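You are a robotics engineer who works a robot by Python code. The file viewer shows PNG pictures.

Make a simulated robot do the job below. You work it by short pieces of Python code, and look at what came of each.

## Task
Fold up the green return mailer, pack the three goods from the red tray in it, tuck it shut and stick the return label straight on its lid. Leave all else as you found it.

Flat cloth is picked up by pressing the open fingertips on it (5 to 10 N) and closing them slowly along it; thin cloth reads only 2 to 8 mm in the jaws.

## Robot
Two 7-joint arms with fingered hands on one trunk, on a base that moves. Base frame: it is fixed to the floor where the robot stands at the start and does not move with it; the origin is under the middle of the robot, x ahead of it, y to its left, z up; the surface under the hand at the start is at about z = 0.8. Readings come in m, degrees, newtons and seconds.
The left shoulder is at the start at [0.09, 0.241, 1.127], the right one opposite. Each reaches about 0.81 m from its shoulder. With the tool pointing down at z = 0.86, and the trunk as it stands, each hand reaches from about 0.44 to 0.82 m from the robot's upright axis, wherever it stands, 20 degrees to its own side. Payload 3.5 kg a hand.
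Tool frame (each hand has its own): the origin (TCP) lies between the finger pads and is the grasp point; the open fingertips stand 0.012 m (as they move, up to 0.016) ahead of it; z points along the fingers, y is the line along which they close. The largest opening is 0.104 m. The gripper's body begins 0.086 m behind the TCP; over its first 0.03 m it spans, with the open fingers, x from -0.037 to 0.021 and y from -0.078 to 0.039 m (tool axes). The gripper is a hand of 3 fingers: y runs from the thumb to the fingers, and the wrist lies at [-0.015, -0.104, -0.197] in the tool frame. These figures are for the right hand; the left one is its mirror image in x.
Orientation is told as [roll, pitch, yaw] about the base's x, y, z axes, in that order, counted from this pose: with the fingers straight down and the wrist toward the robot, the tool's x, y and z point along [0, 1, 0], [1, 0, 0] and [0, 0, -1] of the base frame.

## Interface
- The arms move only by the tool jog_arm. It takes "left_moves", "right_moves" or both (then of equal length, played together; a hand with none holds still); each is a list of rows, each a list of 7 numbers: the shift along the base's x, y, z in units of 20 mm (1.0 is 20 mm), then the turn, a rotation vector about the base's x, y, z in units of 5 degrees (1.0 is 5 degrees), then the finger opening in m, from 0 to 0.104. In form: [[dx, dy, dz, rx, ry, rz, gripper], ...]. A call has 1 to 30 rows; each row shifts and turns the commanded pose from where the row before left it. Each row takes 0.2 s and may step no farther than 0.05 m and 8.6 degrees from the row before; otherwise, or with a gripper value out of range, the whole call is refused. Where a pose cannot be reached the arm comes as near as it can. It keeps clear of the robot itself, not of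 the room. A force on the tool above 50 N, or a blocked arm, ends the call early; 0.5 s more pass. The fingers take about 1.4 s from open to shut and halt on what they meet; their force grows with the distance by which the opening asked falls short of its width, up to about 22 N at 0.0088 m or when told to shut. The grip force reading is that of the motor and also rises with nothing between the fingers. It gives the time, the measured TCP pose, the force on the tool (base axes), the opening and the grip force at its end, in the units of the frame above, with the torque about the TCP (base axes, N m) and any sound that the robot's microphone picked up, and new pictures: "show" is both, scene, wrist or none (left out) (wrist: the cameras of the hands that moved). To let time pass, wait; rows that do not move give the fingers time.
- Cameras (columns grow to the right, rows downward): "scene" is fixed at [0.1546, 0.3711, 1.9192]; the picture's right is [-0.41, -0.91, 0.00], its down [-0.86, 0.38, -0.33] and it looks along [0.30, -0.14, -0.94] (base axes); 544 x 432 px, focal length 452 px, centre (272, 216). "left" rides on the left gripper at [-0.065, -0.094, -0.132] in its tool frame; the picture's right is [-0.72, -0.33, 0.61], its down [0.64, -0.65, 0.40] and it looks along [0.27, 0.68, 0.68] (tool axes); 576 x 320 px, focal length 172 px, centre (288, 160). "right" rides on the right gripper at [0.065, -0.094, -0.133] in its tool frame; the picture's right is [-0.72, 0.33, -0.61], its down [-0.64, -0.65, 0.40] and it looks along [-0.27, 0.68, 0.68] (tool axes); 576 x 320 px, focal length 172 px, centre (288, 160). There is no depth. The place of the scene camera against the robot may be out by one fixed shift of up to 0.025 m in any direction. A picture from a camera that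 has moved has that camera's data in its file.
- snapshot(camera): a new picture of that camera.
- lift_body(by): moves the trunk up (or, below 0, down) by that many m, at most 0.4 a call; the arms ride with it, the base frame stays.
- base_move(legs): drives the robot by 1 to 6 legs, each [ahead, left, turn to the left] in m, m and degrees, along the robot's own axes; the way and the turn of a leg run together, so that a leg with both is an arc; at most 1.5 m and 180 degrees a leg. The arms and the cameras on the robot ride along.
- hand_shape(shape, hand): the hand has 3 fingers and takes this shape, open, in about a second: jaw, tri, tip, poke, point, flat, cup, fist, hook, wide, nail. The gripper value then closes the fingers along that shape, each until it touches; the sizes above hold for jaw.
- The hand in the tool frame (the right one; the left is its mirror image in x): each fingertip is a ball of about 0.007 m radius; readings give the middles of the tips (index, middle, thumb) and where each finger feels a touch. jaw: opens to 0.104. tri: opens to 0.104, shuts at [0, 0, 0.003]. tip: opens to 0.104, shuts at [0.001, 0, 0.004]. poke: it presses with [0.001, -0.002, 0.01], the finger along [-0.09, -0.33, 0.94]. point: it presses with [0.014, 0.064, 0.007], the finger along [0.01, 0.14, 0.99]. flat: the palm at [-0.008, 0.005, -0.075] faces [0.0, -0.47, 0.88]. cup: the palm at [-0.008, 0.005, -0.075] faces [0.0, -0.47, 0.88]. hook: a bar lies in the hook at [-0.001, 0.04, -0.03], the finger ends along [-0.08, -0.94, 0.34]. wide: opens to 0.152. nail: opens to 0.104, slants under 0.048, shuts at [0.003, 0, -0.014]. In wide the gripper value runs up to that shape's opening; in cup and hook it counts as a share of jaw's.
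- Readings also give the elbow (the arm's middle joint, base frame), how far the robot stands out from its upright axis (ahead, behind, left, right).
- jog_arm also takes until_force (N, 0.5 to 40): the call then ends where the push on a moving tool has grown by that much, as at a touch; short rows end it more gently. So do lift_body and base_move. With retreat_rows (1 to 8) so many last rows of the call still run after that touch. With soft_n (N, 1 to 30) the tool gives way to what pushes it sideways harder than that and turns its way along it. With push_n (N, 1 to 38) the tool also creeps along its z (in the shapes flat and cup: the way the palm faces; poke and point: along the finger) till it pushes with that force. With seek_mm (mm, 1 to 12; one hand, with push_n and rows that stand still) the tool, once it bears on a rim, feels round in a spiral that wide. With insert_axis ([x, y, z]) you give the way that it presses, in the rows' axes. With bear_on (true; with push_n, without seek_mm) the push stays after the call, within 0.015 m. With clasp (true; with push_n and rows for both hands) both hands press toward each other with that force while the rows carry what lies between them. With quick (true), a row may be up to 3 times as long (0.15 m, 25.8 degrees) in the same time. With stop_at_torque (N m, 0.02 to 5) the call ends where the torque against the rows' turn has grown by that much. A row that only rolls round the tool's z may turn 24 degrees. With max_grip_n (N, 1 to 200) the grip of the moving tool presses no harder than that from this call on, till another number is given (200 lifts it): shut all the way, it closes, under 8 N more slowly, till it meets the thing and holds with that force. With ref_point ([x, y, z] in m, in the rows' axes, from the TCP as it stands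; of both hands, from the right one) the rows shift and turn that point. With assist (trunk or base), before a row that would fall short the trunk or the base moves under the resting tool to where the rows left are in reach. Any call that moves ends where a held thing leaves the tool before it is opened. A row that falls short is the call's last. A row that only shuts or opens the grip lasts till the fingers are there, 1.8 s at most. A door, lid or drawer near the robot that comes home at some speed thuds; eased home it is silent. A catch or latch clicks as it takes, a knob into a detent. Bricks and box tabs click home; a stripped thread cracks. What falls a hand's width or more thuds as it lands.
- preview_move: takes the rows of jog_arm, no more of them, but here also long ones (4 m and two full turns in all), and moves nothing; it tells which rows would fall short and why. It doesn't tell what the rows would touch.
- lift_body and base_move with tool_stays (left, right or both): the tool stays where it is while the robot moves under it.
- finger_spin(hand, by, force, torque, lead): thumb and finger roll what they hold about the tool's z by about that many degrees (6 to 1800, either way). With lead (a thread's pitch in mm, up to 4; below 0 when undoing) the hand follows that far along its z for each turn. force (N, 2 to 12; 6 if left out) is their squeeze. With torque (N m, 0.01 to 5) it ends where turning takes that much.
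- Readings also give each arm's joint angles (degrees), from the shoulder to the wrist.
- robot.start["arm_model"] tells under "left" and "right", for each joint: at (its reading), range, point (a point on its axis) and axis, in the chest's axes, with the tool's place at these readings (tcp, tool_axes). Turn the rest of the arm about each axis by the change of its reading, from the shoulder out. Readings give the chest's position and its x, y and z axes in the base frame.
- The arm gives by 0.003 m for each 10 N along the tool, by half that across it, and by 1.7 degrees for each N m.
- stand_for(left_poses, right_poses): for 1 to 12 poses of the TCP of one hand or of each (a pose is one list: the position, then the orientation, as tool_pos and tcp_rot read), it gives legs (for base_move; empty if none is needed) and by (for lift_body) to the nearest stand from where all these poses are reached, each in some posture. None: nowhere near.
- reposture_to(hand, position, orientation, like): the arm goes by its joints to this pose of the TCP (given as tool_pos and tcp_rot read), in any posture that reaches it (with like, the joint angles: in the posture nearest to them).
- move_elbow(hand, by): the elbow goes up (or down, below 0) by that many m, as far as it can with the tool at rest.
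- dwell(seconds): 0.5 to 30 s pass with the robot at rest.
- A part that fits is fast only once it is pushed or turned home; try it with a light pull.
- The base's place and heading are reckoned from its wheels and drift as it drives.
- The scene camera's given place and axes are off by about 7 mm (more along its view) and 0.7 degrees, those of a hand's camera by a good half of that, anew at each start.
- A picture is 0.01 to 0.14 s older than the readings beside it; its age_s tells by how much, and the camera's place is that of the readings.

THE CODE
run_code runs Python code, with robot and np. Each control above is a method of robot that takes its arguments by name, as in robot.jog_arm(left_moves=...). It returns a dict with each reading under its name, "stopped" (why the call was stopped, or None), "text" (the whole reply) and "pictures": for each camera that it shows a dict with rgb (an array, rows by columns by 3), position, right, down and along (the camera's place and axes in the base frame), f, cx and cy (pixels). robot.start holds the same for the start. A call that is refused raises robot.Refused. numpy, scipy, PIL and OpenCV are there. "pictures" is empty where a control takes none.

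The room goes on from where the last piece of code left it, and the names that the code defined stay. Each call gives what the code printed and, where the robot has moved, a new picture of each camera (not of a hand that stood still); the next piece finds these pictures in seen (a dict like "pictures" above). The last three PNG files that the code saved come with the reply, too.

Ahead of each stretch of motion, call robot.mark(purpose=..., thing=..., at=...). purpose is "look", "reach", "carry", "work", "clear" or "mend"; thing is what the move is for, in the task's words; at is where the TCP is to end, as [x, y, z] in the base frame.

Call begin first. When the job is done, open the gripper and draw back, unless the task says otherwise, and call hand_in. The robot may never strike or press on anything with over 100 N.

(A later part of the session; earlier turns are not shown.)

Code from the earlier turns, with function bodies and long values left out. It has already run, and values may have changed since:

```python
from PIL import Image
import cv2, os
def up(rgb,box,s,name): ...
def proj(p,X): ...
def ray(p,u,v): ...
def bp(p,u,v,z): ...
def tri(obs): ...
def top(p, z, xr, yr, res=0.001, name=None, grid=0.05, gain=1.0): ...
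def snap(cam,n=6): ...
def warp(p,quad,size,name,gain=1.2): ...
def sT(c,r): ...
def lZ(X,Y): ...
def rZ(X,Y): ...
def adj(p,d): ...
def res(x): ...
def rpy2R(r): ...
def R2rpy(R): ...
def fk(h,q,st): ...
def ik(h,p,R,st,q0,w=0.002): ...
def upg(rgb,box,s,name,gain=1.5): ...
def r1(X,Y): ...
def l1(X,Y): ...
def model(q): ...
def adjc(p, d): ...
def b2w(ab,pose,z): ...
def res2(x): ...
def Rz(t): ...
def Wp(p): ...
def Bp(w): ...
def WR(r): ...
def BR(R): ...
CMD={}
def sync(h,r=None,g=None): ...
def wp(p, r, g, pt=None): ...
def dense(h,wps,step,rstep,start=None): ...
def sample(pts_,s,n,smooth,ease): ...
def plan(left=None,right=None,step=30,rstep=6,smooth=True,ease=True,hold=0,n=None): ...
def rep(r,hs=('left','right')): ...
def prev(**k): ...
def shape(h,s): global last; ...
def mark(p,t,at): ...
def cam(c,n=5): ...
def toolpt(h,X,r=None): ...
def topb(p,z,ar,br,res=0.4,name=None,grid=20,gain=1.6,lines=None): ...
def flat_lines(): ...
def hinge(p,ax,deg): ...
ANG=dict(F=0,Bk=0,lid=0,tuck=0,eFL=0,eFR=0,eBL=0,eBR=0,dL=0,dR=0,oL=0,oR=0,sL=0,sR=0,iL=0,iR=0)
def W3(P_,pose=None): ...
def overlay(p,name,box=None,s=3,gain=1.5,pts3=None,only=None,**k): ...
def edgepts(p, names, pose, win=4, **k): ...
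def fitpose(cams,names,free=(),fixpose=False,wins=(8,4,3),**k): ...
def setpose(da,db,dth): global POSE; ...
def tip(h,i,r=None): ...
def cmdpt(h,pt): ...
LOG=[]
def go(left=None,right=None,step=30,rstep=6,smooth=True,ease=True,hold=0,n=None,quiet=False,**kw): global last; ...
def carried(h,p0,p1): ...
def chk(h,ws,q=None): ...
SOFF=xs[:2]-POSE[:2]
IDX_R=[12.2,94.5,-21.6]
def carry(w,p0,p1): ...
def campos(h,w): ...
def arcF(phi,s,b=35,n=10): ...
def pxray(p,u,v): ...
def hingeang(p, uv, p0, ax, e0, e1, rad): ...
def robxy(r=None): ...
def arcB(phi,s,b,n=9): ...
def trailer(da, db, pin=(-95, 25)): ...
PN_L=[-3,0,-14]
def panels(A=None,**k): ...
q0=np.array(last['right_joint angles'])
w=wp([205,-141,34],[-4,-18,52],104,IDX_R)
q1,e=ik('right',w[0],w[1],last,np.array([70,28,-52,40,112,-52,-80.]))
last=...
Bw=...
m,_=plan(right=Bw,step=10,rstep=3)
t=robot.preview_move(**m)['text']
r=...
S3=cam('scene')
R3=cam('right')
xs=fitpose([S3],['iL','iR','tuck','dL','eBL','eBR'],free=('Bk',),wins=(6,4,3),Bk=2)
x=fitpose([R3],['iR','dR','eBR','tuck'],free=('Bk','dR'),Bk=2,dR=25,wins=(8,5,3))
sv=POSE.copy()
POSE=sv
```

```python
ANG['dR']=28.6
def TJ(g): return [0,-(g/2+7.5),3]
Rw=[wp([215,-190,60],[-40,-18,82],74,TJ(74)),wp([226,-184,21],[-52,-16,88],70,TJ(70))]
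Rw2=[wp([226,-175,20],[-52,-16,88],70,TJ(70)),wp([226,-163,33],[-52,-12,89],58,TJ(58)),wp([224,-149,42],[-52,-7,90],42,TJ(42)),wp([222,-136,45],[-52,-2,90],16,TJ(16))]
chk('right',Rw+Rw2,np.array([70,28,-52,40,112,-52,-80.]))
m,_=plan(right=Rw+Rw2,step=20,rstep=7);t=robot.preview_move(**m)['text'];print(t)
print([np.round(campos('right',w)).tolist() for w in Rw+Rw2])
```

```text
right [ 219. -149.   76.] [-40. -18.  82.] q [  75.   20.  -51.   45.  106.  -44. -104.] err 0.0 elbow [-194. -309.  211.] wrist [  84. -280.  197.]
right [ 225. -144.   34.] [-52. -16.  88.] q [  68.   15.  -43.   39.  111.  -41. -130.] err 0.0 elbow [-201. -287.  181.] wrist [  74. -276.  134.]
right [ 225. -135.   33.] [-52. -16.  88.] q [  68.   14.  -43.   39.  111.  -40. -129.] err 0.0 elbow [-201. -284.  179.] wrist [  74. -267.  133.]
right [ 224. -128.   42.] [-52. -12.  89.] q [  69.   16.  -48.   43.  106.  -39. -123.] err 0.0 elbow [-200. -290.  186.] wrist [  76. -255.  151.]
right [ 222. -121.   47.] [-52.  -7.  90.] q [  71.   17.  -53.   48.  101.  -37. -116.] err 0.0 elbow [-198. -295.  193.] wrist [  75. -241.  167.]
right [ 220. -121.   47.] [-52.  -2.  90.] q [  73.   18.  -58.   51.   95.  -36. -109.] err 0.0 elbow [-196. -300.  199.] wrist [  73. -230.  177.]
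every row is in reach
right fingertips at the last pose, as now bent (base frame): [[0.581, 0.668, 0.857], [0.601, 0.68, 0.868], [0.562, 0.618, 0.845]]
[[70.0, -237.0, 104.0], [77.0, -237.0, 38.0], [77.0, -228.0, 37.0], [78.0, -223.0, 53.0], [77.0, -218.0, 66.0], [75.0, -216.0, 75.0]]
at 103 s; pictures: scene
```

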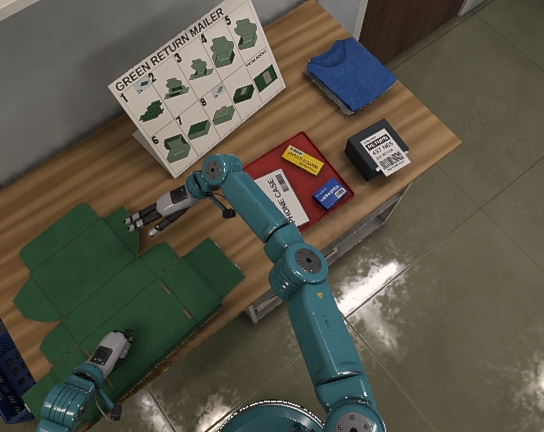

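```python
RO=-47
Rw=[wp([215,-190,62],[-36,-14,82],74,TJ(74)),wp([226,-184,22],[RO,-13,88],70,TJ(70))]
Rw2=[wp([226,-175,21],[RO,-13,88],70,TJ(70)),wp([226,-163,33],[RO,-10,89],58,TJ(58)),wp([224,-149,42],[RO,-6,90],42,TJ(42)),wp([222,-137,45],[RO,-2,90],16,TJ(16))]
mark("mend","green return mailer: take the lid by its right flap",Rw2[-1])
shape('right','jaw')
m,_=plan(right=Rw+Rw2,step=20,rstep=7);t=robot.preview_move(**m)['text'];print(t)
if 'short' not in t:
    r=go(left=[list(CMD['left'])],hold=1,push_n=24,bear_on=True,quiet=True)
    r=go(right=Rw,step=20,rstep=6,quiet=None)
    r=go(right=Rw2,step=7,hold=3)
    R3=cam('right');L3=cam('left')
    overlay(R3,'a.png',dR=70,s=2.2);overlay(L3,'b.png',dR=70,box=(150,0,400,200),s=4)
```

```text
right jaw [[0.005, 0.0582, 0.0035], [-0.0117, 0.0618, 0.004], [0.0109, -0.0509, 0.0034]] None
every row is in reach
right fingertips at the last pose, as now bent (base frame): [[0.619, 0.638, 0.843], [0.63, 0.646, 0.854], [0.654, 0.534, 0.835]]
t 107.3 stopped: None
  right tcp [ 226.  -143.    32.6] rot [-47.2 -12.8  87.8] F [-0.2 -0.7  0.1] T [ 0.03 -0.   -0.02] w 0.0707 gf 0.0 cmd-err [-0.7 -0.   1. ]
     tips [[227.3, -100.3, 34.7], [237.6, -103.5, 47.4], [226.7, -184.8, 20.6]] elbow [-188. -279.  198.] q [71.7, 12.2, -41.4, 32.7, 103.2, -46.0, -124.8]
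  > left_still pressing with: 24
  > left_touch: [[-0.0064, 0.0017, -0.0113], -, [-0.0019, -0.0075, -0.012]]
  > right joints allow a turn about the tool's z of: [200.0, -10.0]
t 109.6 stopped: None
  left tcp [-9.3 41.  -4.6] rot [  0.2  -6.8 -58. ] F [-2.2  6.2 23.7] T [ 0.07  0.16 -0.01] w 0.0006 gf 4.1 cmd-err [-0.1  0.3  0.1]
     tips [[-12.9, 38.1, 11.2], [-6.7, 53.5, 49.9], [-16.5, 48.1, 12.2]] elbow [-205.  395.  136.] q [53.1, 31.5, -57.1, 106.5, 47.0, -58.9, 6.9]
  right tcp [ 219.8 -121.6   47.8] rot [-47.2  -1.9  89.8] F [ 0.3 -0.5 -0.4] T [ 0.03 -0.01  0.  ] w 0.0153 gf 9.7 cmd-err [-0.   0.  -0.2]
     tips [[216.4, -111.6, 43.0], [228.5, -113.0, 56.1], [218.4, -125.9, 46.9]] elbow [-188. -289.  210.] q [75.2, 15.6, -56.2, 44.9, 94.2, -41.7, -108.0]
  > left_mean force: [-3.16, 5.28, 24.59]
  > left_still pressing with: 24
  > left_touch: [[-0.0056, 0.0023, -0.0115], -, [-0.003, -0.0072, -0.0117]]
  > right_mean force: [0.99, -1.42, -0.03]
  > right_touch: [[0.0069, 0.0046, 0.0028], [-0.0102, 0.0027, 0.0021], [0.001, 0.0015, -0.0021]]
  > right joints allow a turn about the tool's z of: [30.0, -20.0]
at 110 s; pictures: scene, right, a.png, b.png
```

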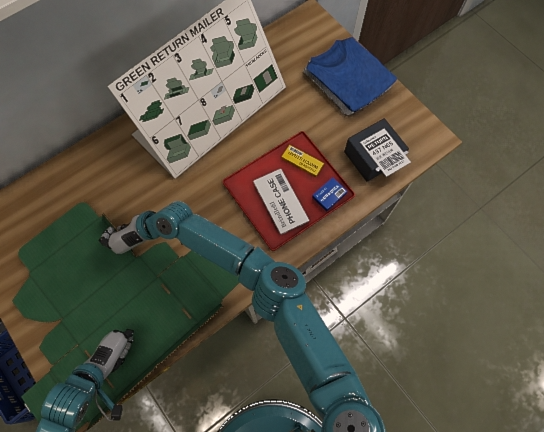

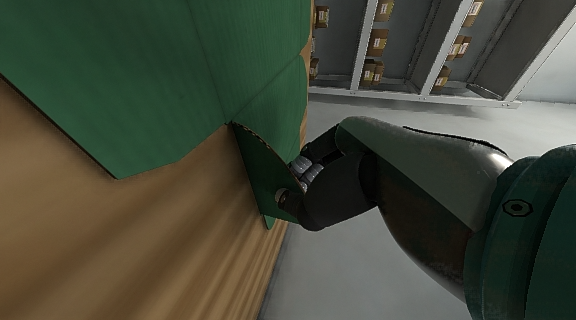

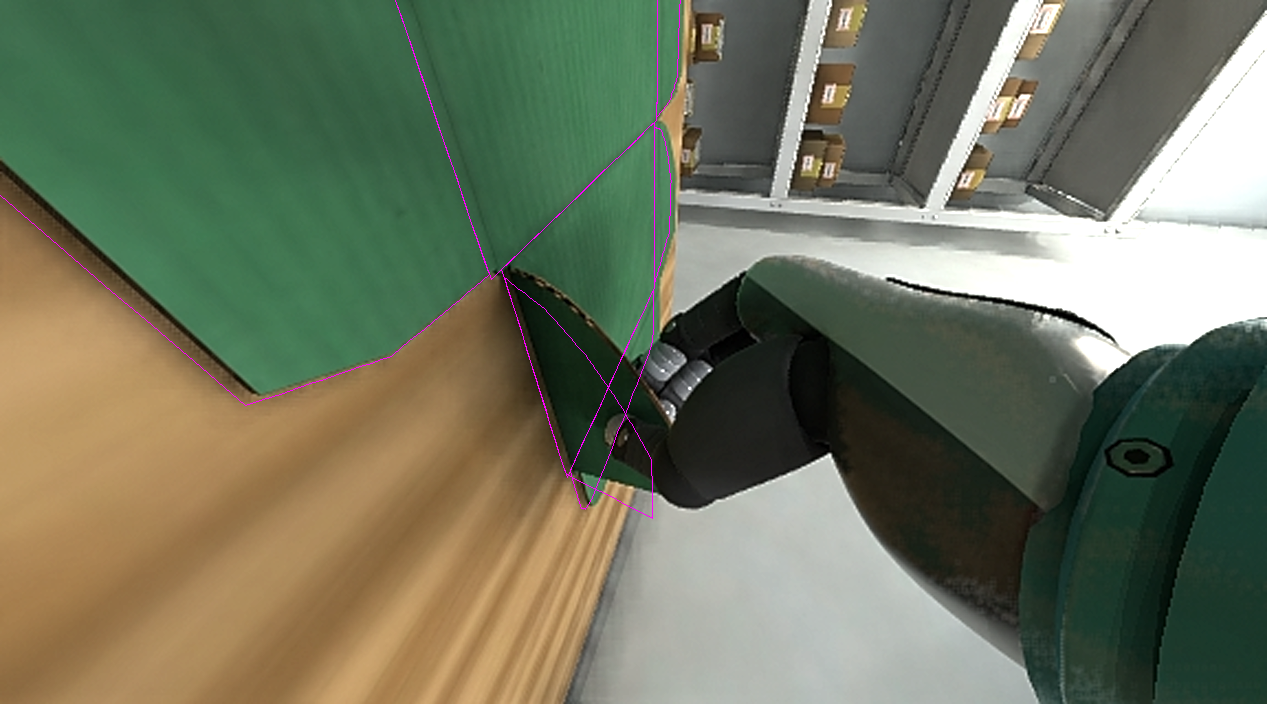

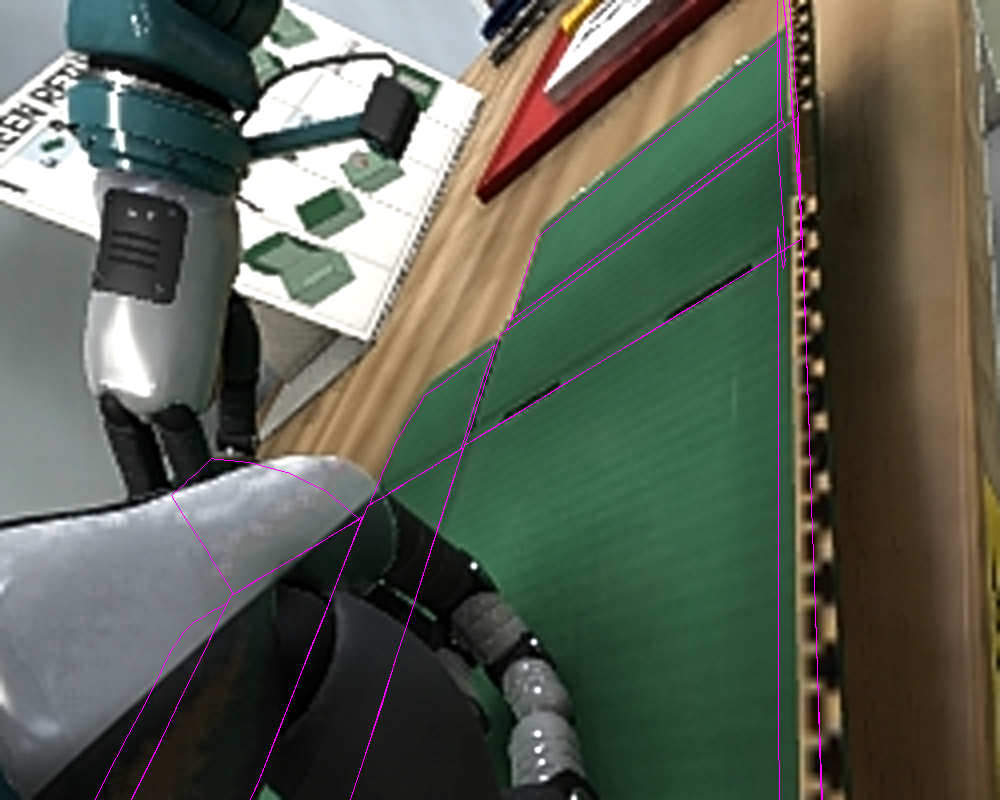

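```python
PJ=[0,0,3.5]
c=cmdpt('right',PJ);r0=np.hypot(c[0]-78,c[2]-3);t0=np.degrees(np.arctan2(c[2]-3,c[0]-78));print(c,r0,t0)
def pol(th,rad,b): t=np.radians(th);return [78+rad*np.cos(t),b,3+rad*np.sin(t)]
Bw=[wp(pol(t,r0+dr,-121),[RO+k,-2,90],0,PJ) for t,dr,k in((t0+1,0,0),(30,-2,1),(42,-4,3),(54,-5.5,6),(66,-5.5,9))]
chk('right',Bw)
mark("work","green return mailer: fold up the back wall",Bw[-1])
r=go(right=Bw,step=9,hold=4,max_grip_n=12)
def radial(r,h='right'):
    F=Rz(-POSE[2])@np.array(r[h+'_mean force']);c=cmdpt(h,PJ);e=np.array([c[0]-78,0,c[2]-3]);R_=np.linalg.norm(e);e/=R_
    print('F',np.round(F,2),'radial %.2f tangential %.2f torque %.2f'%(F@e,F@[-e[2],0,e[0]],F@[-e[2],0,e[0]]*R_/1000))
radial(r)
S3=cam('scene');xs=fitpose([S3],['iL','iR'],wins=(6,4,3));R3=cam('right')
overlay(S3,'b.png',Bk=42,lid=12,dR=80,box=(0,170,280,432),s=3.5)
```

```text
[ 222.36567685 -121.49754148   45.20015075] 150.40711876638883 16.29439587158461
right [ 219. -121.   50.] [-47.  -2.  90.] q [  75.   16.  -56.   46.   94.  -42. -107.] err 0.0 elbow [-188. -290.  211.] wrist [  85. -231.  192.]
right [ 204. -121.   80.] [-46.  -2.  90.] q [ 76.  21. -59.  57.  90. -43. -95.] err 0.0 elbow [-194. -316.  219.] wrist [  73. -231.  224.]
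right [ 184. -121.  103.] [-44.  -2.  90.] q [ 78.  25. -60.  66.  87. -46. -86.] err 0.0 elbow [-200. -336.  228.] wrist [  58. -231.  252.]
right [ 161. -121.  123.] [-41.  -2.  90.] q [ 79.  29. -61.  73.  86. -49. -78.] err 0.0 elbow [-206. -353.  237.] wrist [  43. -231.  278.]
right [ 135. -121.  138.] [-38.  -2.  90.] q [ 81.  32. -61.  80.  86. -53. -71.] err 0.0 elbow [-213. -368.  245.] wrist [  25. -231.  299.]
t 113.5 stopped: None
  left tcp [-9.1 39.9 -6.3] rot [  0.2  -6.8 -58. ] F [-1.6  4.9 24.1] T [ 0.03  0.15 -0.03] w 0.0006 gf 4.3 cmd-err [-0.3  1.4  1.8]
     tips [[-12.8, 36.9, 9.5], [-6.6, 52.4, 48.2], [-16.3, 47.0, 10.5]] elbow [-205.  395.  136.] q [53.1, 31.5, -57.1, 106.5, 47.0, -58.9, 6.9]
  right tcp [ 137.4 -122.   138.1] rot [-38.1  -1.9  90.1] F [ 2.2 -0.8 -1.5] T [ 0.01 -0.07  0.06] w 0.0065 gf 11.5 cmd-err [-2.6  0.9  0. ]
     tips [[134.4, -114.0, 133.1], [148.3, -112.2, 142.3], [137.1, -127.3, 136.4]] elbow [-210. -368.  246.] q [80.9, 32.2, -61.4, 79.4, 86.1, -52.9, -71.4]
  > left_mean force: [-3.36, 4.62, 24.72]
  > left_still pressing with: 24
  > left_touch: [[-0.0068, 0.0023, -0.0114], -, [-0.0016, -0.0074, -0.0125]]
  > right_mean force: [2.37, 0.67, -1.1]
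  > right_touch: [[0.0053, 0.0027, 0.0045], [-0.0109, 0.0037, 0.0057], [0.0007, 0.0003, 0.0001]]
  > right joints allow a turn about the tool's z of: [260.0, -140.0]
F [ 2.46 -0.16 -1.1 ] radial -0.01 tangential -2.69 torque -0.39
n [23] rms 0.36 shift [-0.1 -3.3] turn -0.48 {}
at 114 s; pictures: scene, right, b.png
```

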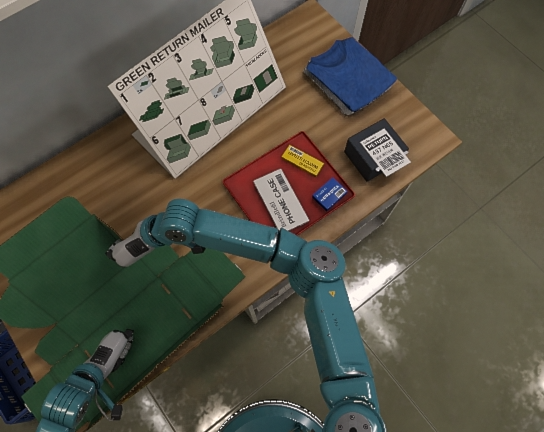

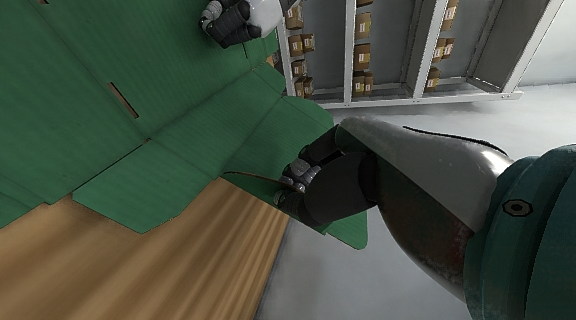

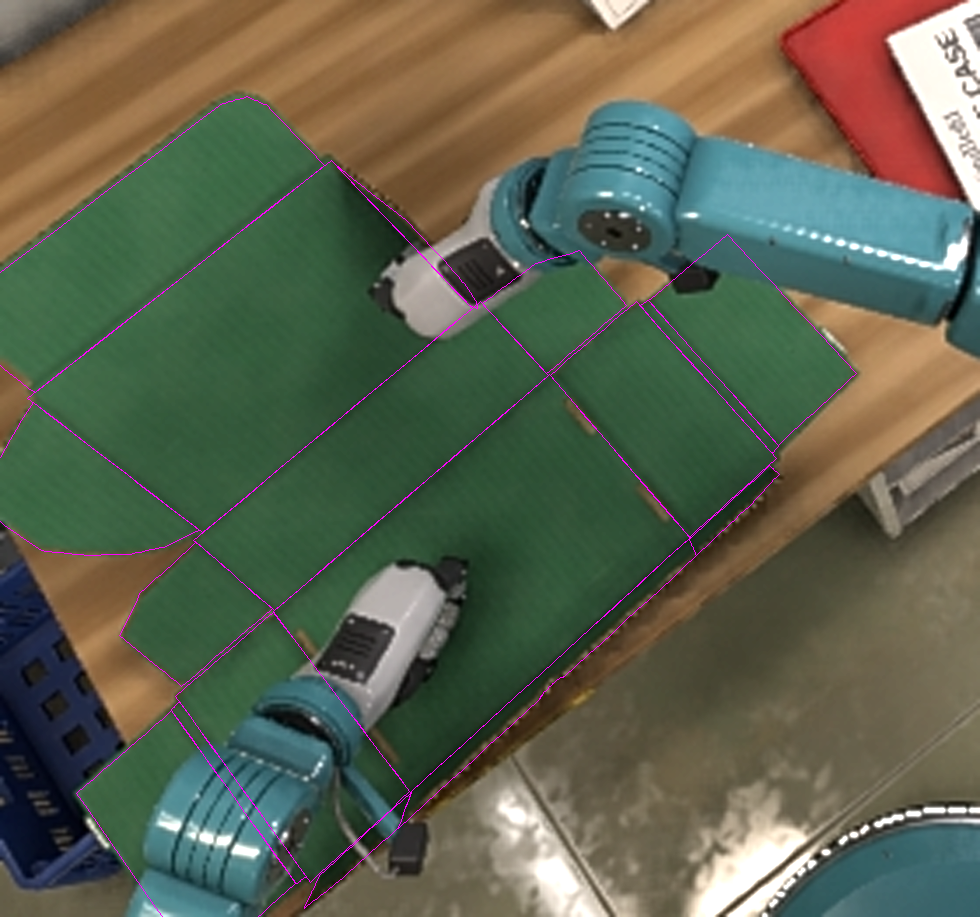

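```python
def hand_spheres(h,w,shp='jaw'):
    g=w[2]*1000;S=[]
    def seg(a,b,ra,rb,n=4):
        for t in np.linspace(0,1,n): S.append(np.r_[np.array(a,float)*(1-t)+np.array(b,float)*t,ra*(1-t)+rb*t])
    S+= [np.array(v,float) for v in([-15,-104,-197,46],[-15,-78,-163,36],[-11,-55,-132,28],[65,-94,-133,19])]
    seg([20,-80,-160],[55,-92,-138],8,8,3)
    for x in(-15,8): seg([x,-35,-118],[x,22,-82],16,14,4)
    def fing(x,tp,pip=None):
        m=np.array([x,27,-76.]);tp=np.array(tp,float);d=tp-m;L=np.linalg.norm(d);l1,l2=46,max(40,L-45.9)
        a=(l1*l1-l2*l2+L*L)/2/L;hh=np.sqrt(max(l1*l1-a*a,0));u=d/L;n=np.array([0,u[2],-u[1]]);p=m+u*a+n*hh
        seg(m,p,10,9);seg(p,tp,9,7.5,5)
    if shp=='jaw':
        y=g/2+7.5;fing(8,[6,y,3.5]);fing(-12,[-11,y,4]);tt=np.array([0,-y,3]);ip=tt+[0,-7+g*0.07,-24];mc=[2,-36-g*0.2,-58]
    elif shp=='nail':
        y=g/2+7.5;fing(8,[1,y,-14]);fing(-12,[-10,-4,-46]);tt=np.array([0,-y,-15]);ip=tt+[0,-22,-10];mc=[2,-44-g*0.3,-62]
    elif shp=='flat':
        fing(10,[12,96,-22]);fing(-12,[-12,103,-17]);tt=np.array([46.5,52,-45]);ip=np.array([42,31,-56]);mc=[30,-5,-76]
    seg([3,-44,-105],mc,21,15);seg(mc,ip,13,11);seg(ip,tt,10,8.5,3)
    S=np.array(S)
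    if h=='left': S[:,0]*=-1
    X=(w[1]@S[:,:3].T).T/1000+w[0]
    return np.array([Bp(x) for x in X]),S[:,3]
def pdist(X,pl):
    n=np.zeros(3)
    for a,b in zip(pl,np.roll(pl,-1,0)): n+=np.cross(a,b)
    n/=np.linalg.norm(n);d=(X-pl[0])@n;ins=np.zeros(len(X));de=np.full(len(X),1e9);Xp=X-np.outer(d,n)
    for a,b in zip(pl,np.roll(pl,-1,0)):
        e=b-a;t=np.clip((X-a)@e/(e@e),0,1);de=np.minimum(de,np.linalg.norm(X-a-np.outer(t,e),axis=1))
        u,v=a-Xp,b-Xp;ins+=np.arctan2(np.cross(u,v)@n,(u*v).sum(1))
    return np.where(np.abs(ins)>3,np.abs(d),de)
def clear(h,w,shp='jaw',lim=12,skip=(),**k):
    X,R_=hand_spheres(h,w,shp);o={}
    for n,pl in panels(**k).items():
        if n in skip: continue
        d=pdist(X,pl)-R_-1.5;i=np.argmin(d)
        if d[i]<lim: o[n]=(round(d[i]),int(i))
    d=X[:,2]-R_;i=np.argmin(d)
    if d[i]<lim:o['table']=(round(d[i]),int(i))
    return o
def hh(wl,sl,wr,sr):
    A,ra=hand_spheres('left',wl,sl);B,rb=hand_spheres('right',wr,sr);return round((np.linalg.norm(A[:,None]-B[None],axis=2)-ra[:,None]-rb[None]).min())
def drawhand(p,h,w,shp,name,s=2.5):
    im=np.clip(cv2.resize(p['rgb'],None,fx=s,fy=s,interpolation=cv2.INTER_CUBIC)*1.5,0,255).astype(np.uint8).copy();X,R_=hand_spheres(h,w,shp)
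    for i,(x,rr) in enumerate(zip(X,R_)):
        Xw=Wp(x);z=(Xw-p['position'])@np.array(p['along'])
        if z>0.05: cv2.circle(im,tuple(int(v) for v in proj(p,Xw)*s),int(rr/1000*p['f']/z*s),(255,255,0),1)
    Image.fromarray(im).save(name)
drawhand(S3,'right',CMD['right'],'jaw','a.png');
wr=wp(pol(154,145,-121),[-45,-2,90],0,PJ)
for p,o in(([-12,45,10],[0,-6,-56]),([-45,45,10],[0,-6,-56]),([-40,55,10],[20,-10,-56]),([-35,60,10],[30,-10,-56]),([-35,70,10],[30,-15,-70]),([-40,50,10],[15,-20,-40])):
    w=wp(p,o,0,PN_L);print(p,o,clear('left',w,'nail',skip=('base',),Bk=133,lid=10,dR=80),hh(w,'nail',wr,'jaw'))
print(clear('right',wr,Bk=133,lid=10,dR=80))
```

```text
[-12, 45, 10] [0, -6, -56] {'Bk': (2, 25), 'lid': (-17, 12), 'tuck': (3, 5), 'dL': (-16, 2), 'table': (2, 43)} 116
[-45, 45, 10] [0, -6, -56] {'F': (7, 36), 'lid': (-23, 2), 'tuck': (-9, 1), 'dL': (-27, 1), 'table': (2, 43)} 105
[-40, 55, 10] [20, -10, -56] {'F': (-10, 34), 'lid': (-4, 1), 'tuck': (-9, 1), 'dL': (-1, 1), 'table': (2, 43)} 103
[-35, 60, 10] [30, -10, -56] {'F': (-16, 34), 'lid': (8, 10), 'tuck': (-1, 0), 'table': (3, 43)} 101
[-35, 70, 10] [30, -15, -70] {'F': (-17, 33), 'lid': (12, 10), 'eFL': (-15, 33), 'oL': (11, 40), 'table': (2, 43)} 121
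[-40, 50, 10] [15, -20, -40] {'F': (-18, 34), 'lid': (5, 10), 'table': (0, 40)} 106
{'lid': (-3, 10), 'tuck': (-3, 10), 'dR': (-7, 32)}
at 114 s; pictures: a.png
```

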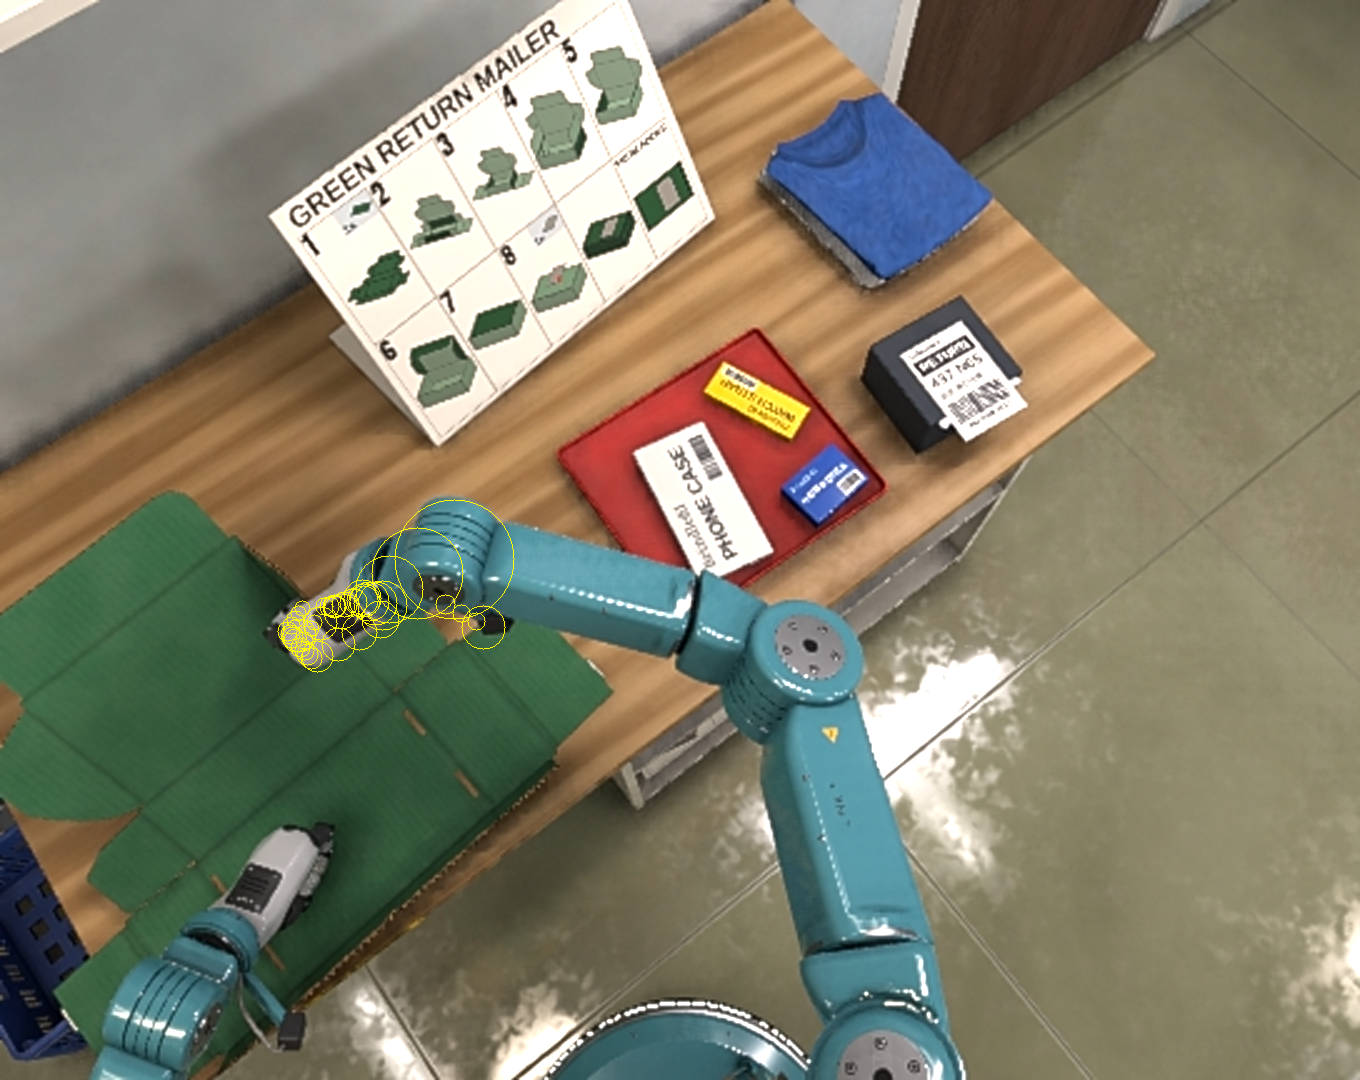

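```python
Bw=[wp(pol(t,r0+dr,-121),[ro,-2,90],0,PJ) for t,dr,ro in((80,-5.5,-37),(95,-5,-38),(108,-5,-41))]
r=go(right=Bw,step=10,hold=2,quiet=True);radial(r)
sync('left');c=cmdpt('left',PN_L);print(c)
wl=wp([-40,52,c[2]+0.5],[20,-12,-50],0,PN_L)
r=go(left=[wl],step=8,rstep=4,hold=1,push_n=16,bear_on=True,quiet=None)
Bw=[wp(pol(t,r0+dr,-121),[ro,-2,90],0,PJ) for t,dr,ro in((120,-5,-45),(133,-5,-50),(146,-5,-55))]
chk('right',Bw)
r=go(right=Bw,step=10,hold=3);radial(r)
S3=cam('scene');xs=fitpose([S3],['iL','iR'],wins=(6,4,3));R3=cam('right')
overlay(R3,'a.png',Bk=124,lid=9,dR=80,s=2.2);overlay(S3,'b.png',Bk=124,lid=9,dR=80,box=(0,200,280,432),s=3.5)
```

```text
F [ 0.8  -0.38  3.05] radial 2.65 tangential -1.70 torque -0.25
[-12.58420793  39.65230632   7.59103413]
t 117.9 stopped: None
  left tcp [-31.2  52.6  -3.6] rot [ 19.9 -12.4 -49.3] F [ 7.9 -3.6 22.5] T [-0.02  0.31  0.1 ] w 0.0006 gf 4.2 cmd-err [0. 0. 0.]
     tips [[-36.6, 43.7, 9.4], [-48.5, 56.9, 49.5], [-41.8, 54.3, 11.3]] elbow [-246.  386.  100.] q [42.1, 29.7, -60.8, 122.3, 4.6, -70.5, 23.8]
  > left_still pressing with: 16
  > left_touch: [[-0.0071, 0.0008, -0.0119], -, [-0.0046, -0.0041, -0.0118]]
  > right_touch: [[0.0051, 0.0028, 0.0023], [-0.0106, 0.0058, 0.0048], [0.0024, 0.0009, 0.0012]]
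  > left joints allow a turn about the tool's z of: [240.0, -90.0]
right [   3. -121.  131.] [-45.  -2.  90.] q [ 69.  53. -62. 122.  64. -45. -45.] err 0.0 elbow [-299. -446.  231.] wrist [-126. -231.  278.]
right [ -24. -121.  112.] [-50.  -2.  90.] q [ 60.  57. -60. 129.  50. -40. -39.] err 0.0 elbow [-328. -456.  215.] wrist [-165. -230.  246.]
right [ -45. -121.   86.] [-55.  -2.  90.] q [ 49.  59. -58. 133.  35. -35. -36.] err 0.0 elbow [-358. -459.  195.] wrist [-198. -230.  208.]
t 120.6 stopped: None
  left tcp [-31.4  52.5  -1.5] rot [ 19.9 -12.4 -49.3] F [ 9.  -3.8 21.3] T [-0.1   0.27  0.06] w 0.0005 gf 3.9 cmd-err [ 0.2  0.2 -2.1]
     tips [[-36.7, 43.6, 11.5], [-48.7, 56.8, 51.6], [-41.6, 53.2, 12.5]] elbow [-245.  386.   98.] q [42.0, 29.6, -60.8, 122.4, 4.6, -70.7, 23.8]
  right tcp [ -45.6 -119.7   88.2] rot [-55.1  -2.   90.2] F [-3. -0.  4.] T [-0.02 -0.06  0.09] w 0.0068 gf 12.0 cmd-err [ 0.2 -1.4 -1.9]
     tips [[-46.7, -111.8, 82.8], [-34.3, -108.4, 94.9], [-45.4, -125.0, 86.5]] elbow [-356. -460.  200.] q [50.5, 59.4, -60.1, 133.5, 34.1, -34.8, -34.3]
  > left_mean force: [9.15, -0.51, 21.58]
  > left_still pressing with: 16
  > left_touch: [[-0.0068, 0.0007, -0.0095], -, [-0.0051, -0.0044, -0.012]]
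  > right_mean force: [-2.63, -0.57, 4.32]
  > right_touch: [[0.0043, 0.0025, 0.003], [-0.0118, 0.006, 0.0046], [0.0018, 0.0006, 0.0008]]
  > right joints allow a turn about the tool's z of: [80.0, -220.0]
F [-2.67  0.34  4.32] radial 4.63 tangential -2.09 torque -0.30
n [41] rms 0.57 shift [-0.2 -2.5] turn -0.27 {}
at 121 s; pictures: scene, right, left, a.png, b.png
```

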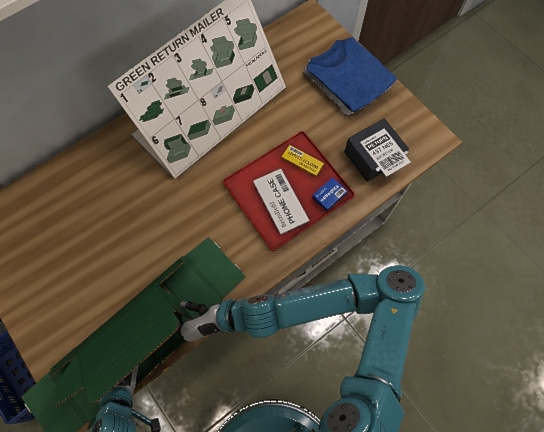

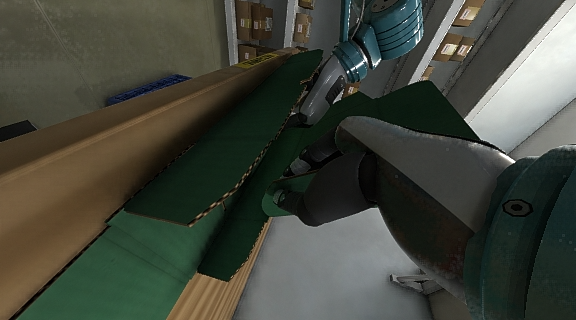

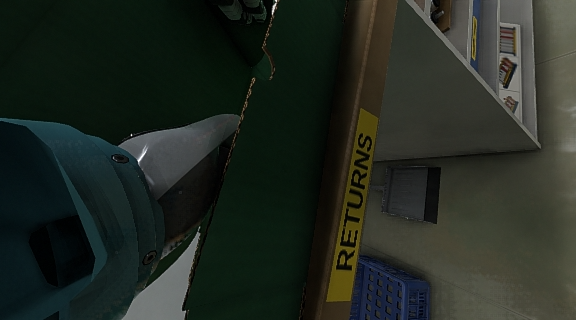

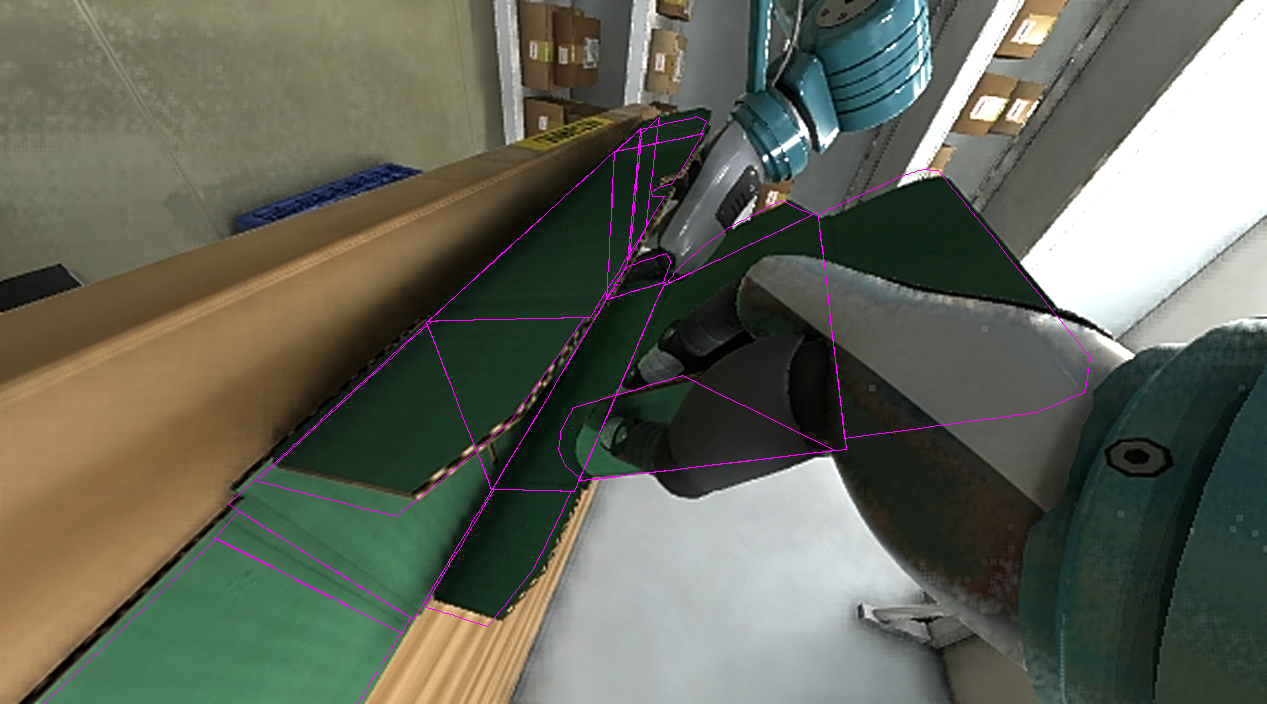

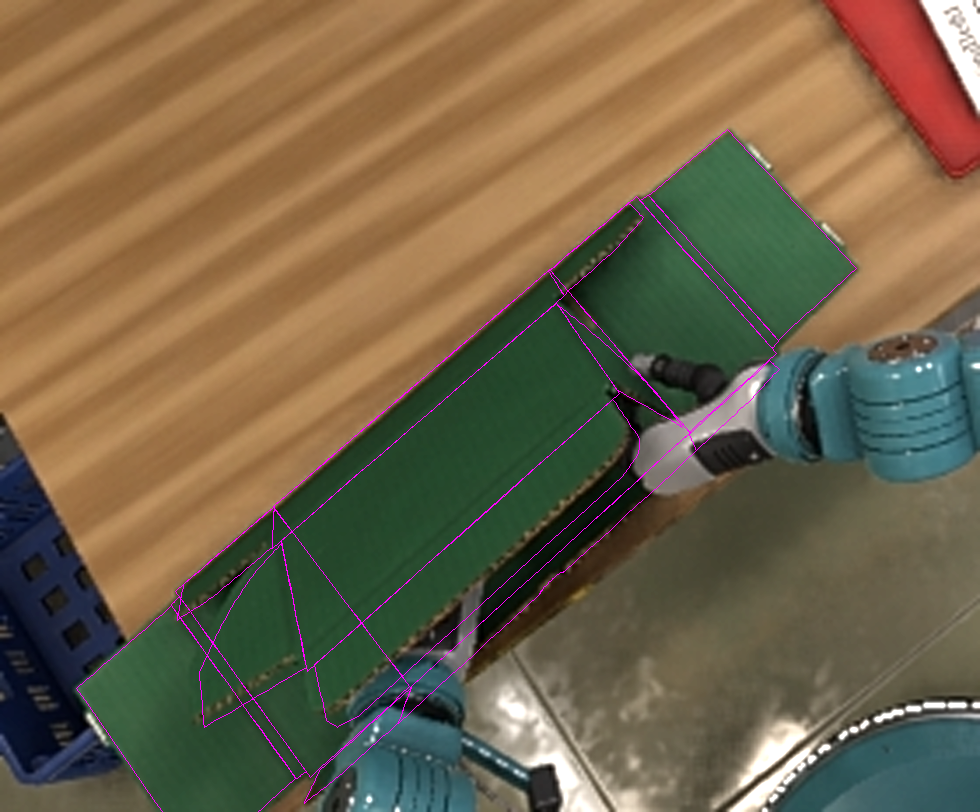

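```python
Bw=[wp(pol(t,r0+dr,-121),[ro,-2,90],0,PJ) for t,dr,ro in((150,-2.5,-56),(156,-1.5,-58))]
r=go(right=Bw,step=6,hold=5,quiet=None);radial(r)
R3=cam('right');overlay(R3,'a.png',Bk=132,lid=8,dR=80,s=2.2)
Bw=[wp(pol(t,r0+dr,-121),[ro,-2,90],0,PJ) for t,dr,ro in((146,-1,-55),(133,0,-50),(120,0.5,-45),(108,1,-41),(96,1.5,-38),(88,1.5,-37))]
r=go(right=Bw,step=14,hold=4,quiet=None);radial(r)
S3=cam('scene');R3=cam('right')
overlay(R3,'b.png',Bk=68,lid=3,dR=80,s=2.2)
```

```text
t 122.7 stopped: None
  right tcp [ -61.6 -121.5   66.4] rot [-58.   -2.1  90.3] F [-1.   1.2  2.1] T [-0.03 -0.06  0.12] w 0.0068 gf 11.9 cmd-err [ 0.6  0.4 -1. ]
     tips [[-62.5, -113.6, 61.0], [-50.7, -110.2, 73.6], [-61.7, -126.4, 64.7]] elbow [-378. -461.  185.] q [41.6, 60.0, -58.4, 134.5, 22.8, -31.0, -31.8]
  > left_mean force: [8.49, 0.24, 21.83]
  > left_still pressing with: 16
  > left_touch: [[-0.0066, 0.0013, -0.0104], -, [-0.0043, -0.0033, -0.0117]]
  > right_mean force: [-1.63, 0.15, 2.21]
  > right_touch: [[0.0037, 0.0035, 0.0027], [-0.0123, 0.0071, 0.0053], [0.0024, 0.0008, 0.0011]]
  > right joints allow a turn about the tool's z of: [80.0, -200.0]
F [-1.49  0.68  2.21] radial 2.26 tangential -1.41 torque -0.21
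t 127.1 stopped: None
  right tcp [  81.9 -123.5  155.4] rot [-37.2  -2.1  90.2] F [-0.3  0.6 -4.5] T [0.02 0.05 0.05] w 0.0053 gf 11.5 cmd-err [-0.7  2.4  2.2]
     tips [[79.1, -115.7, 150.6], [94.6, -112.1, 158.3], [81.3, -128.5, 153.9]] elbow [-241. -402.  254.] q [80.7, 40.7, -62.4, 96.4, 83.4, -53.3, -59.4]
  > left_mean force: [6.66, 0.33, 20.53]
  > left_still pressing with: 16
  > left_touch: [[-0.0063, 0.0009, -0.0104], -, [-0.0044, -0.004, -0.0117]]
  > right_mean force: [-0.27, -0.11, -2.93]
  > right_touch: [[0.0046, 0.0047, 0.0037], [-0.0119, 0.0056, 0.006], [0.0034, 0.0, 0.0]]
  > right joints allow a turn about the tool's z of: [190.0, -160.0]
F [-0.29 -0.01 -2.93] radial -2.94 tangential 0.19 torque 0.03
at 127 s; pictures: scene, right, a.png, b.png
```

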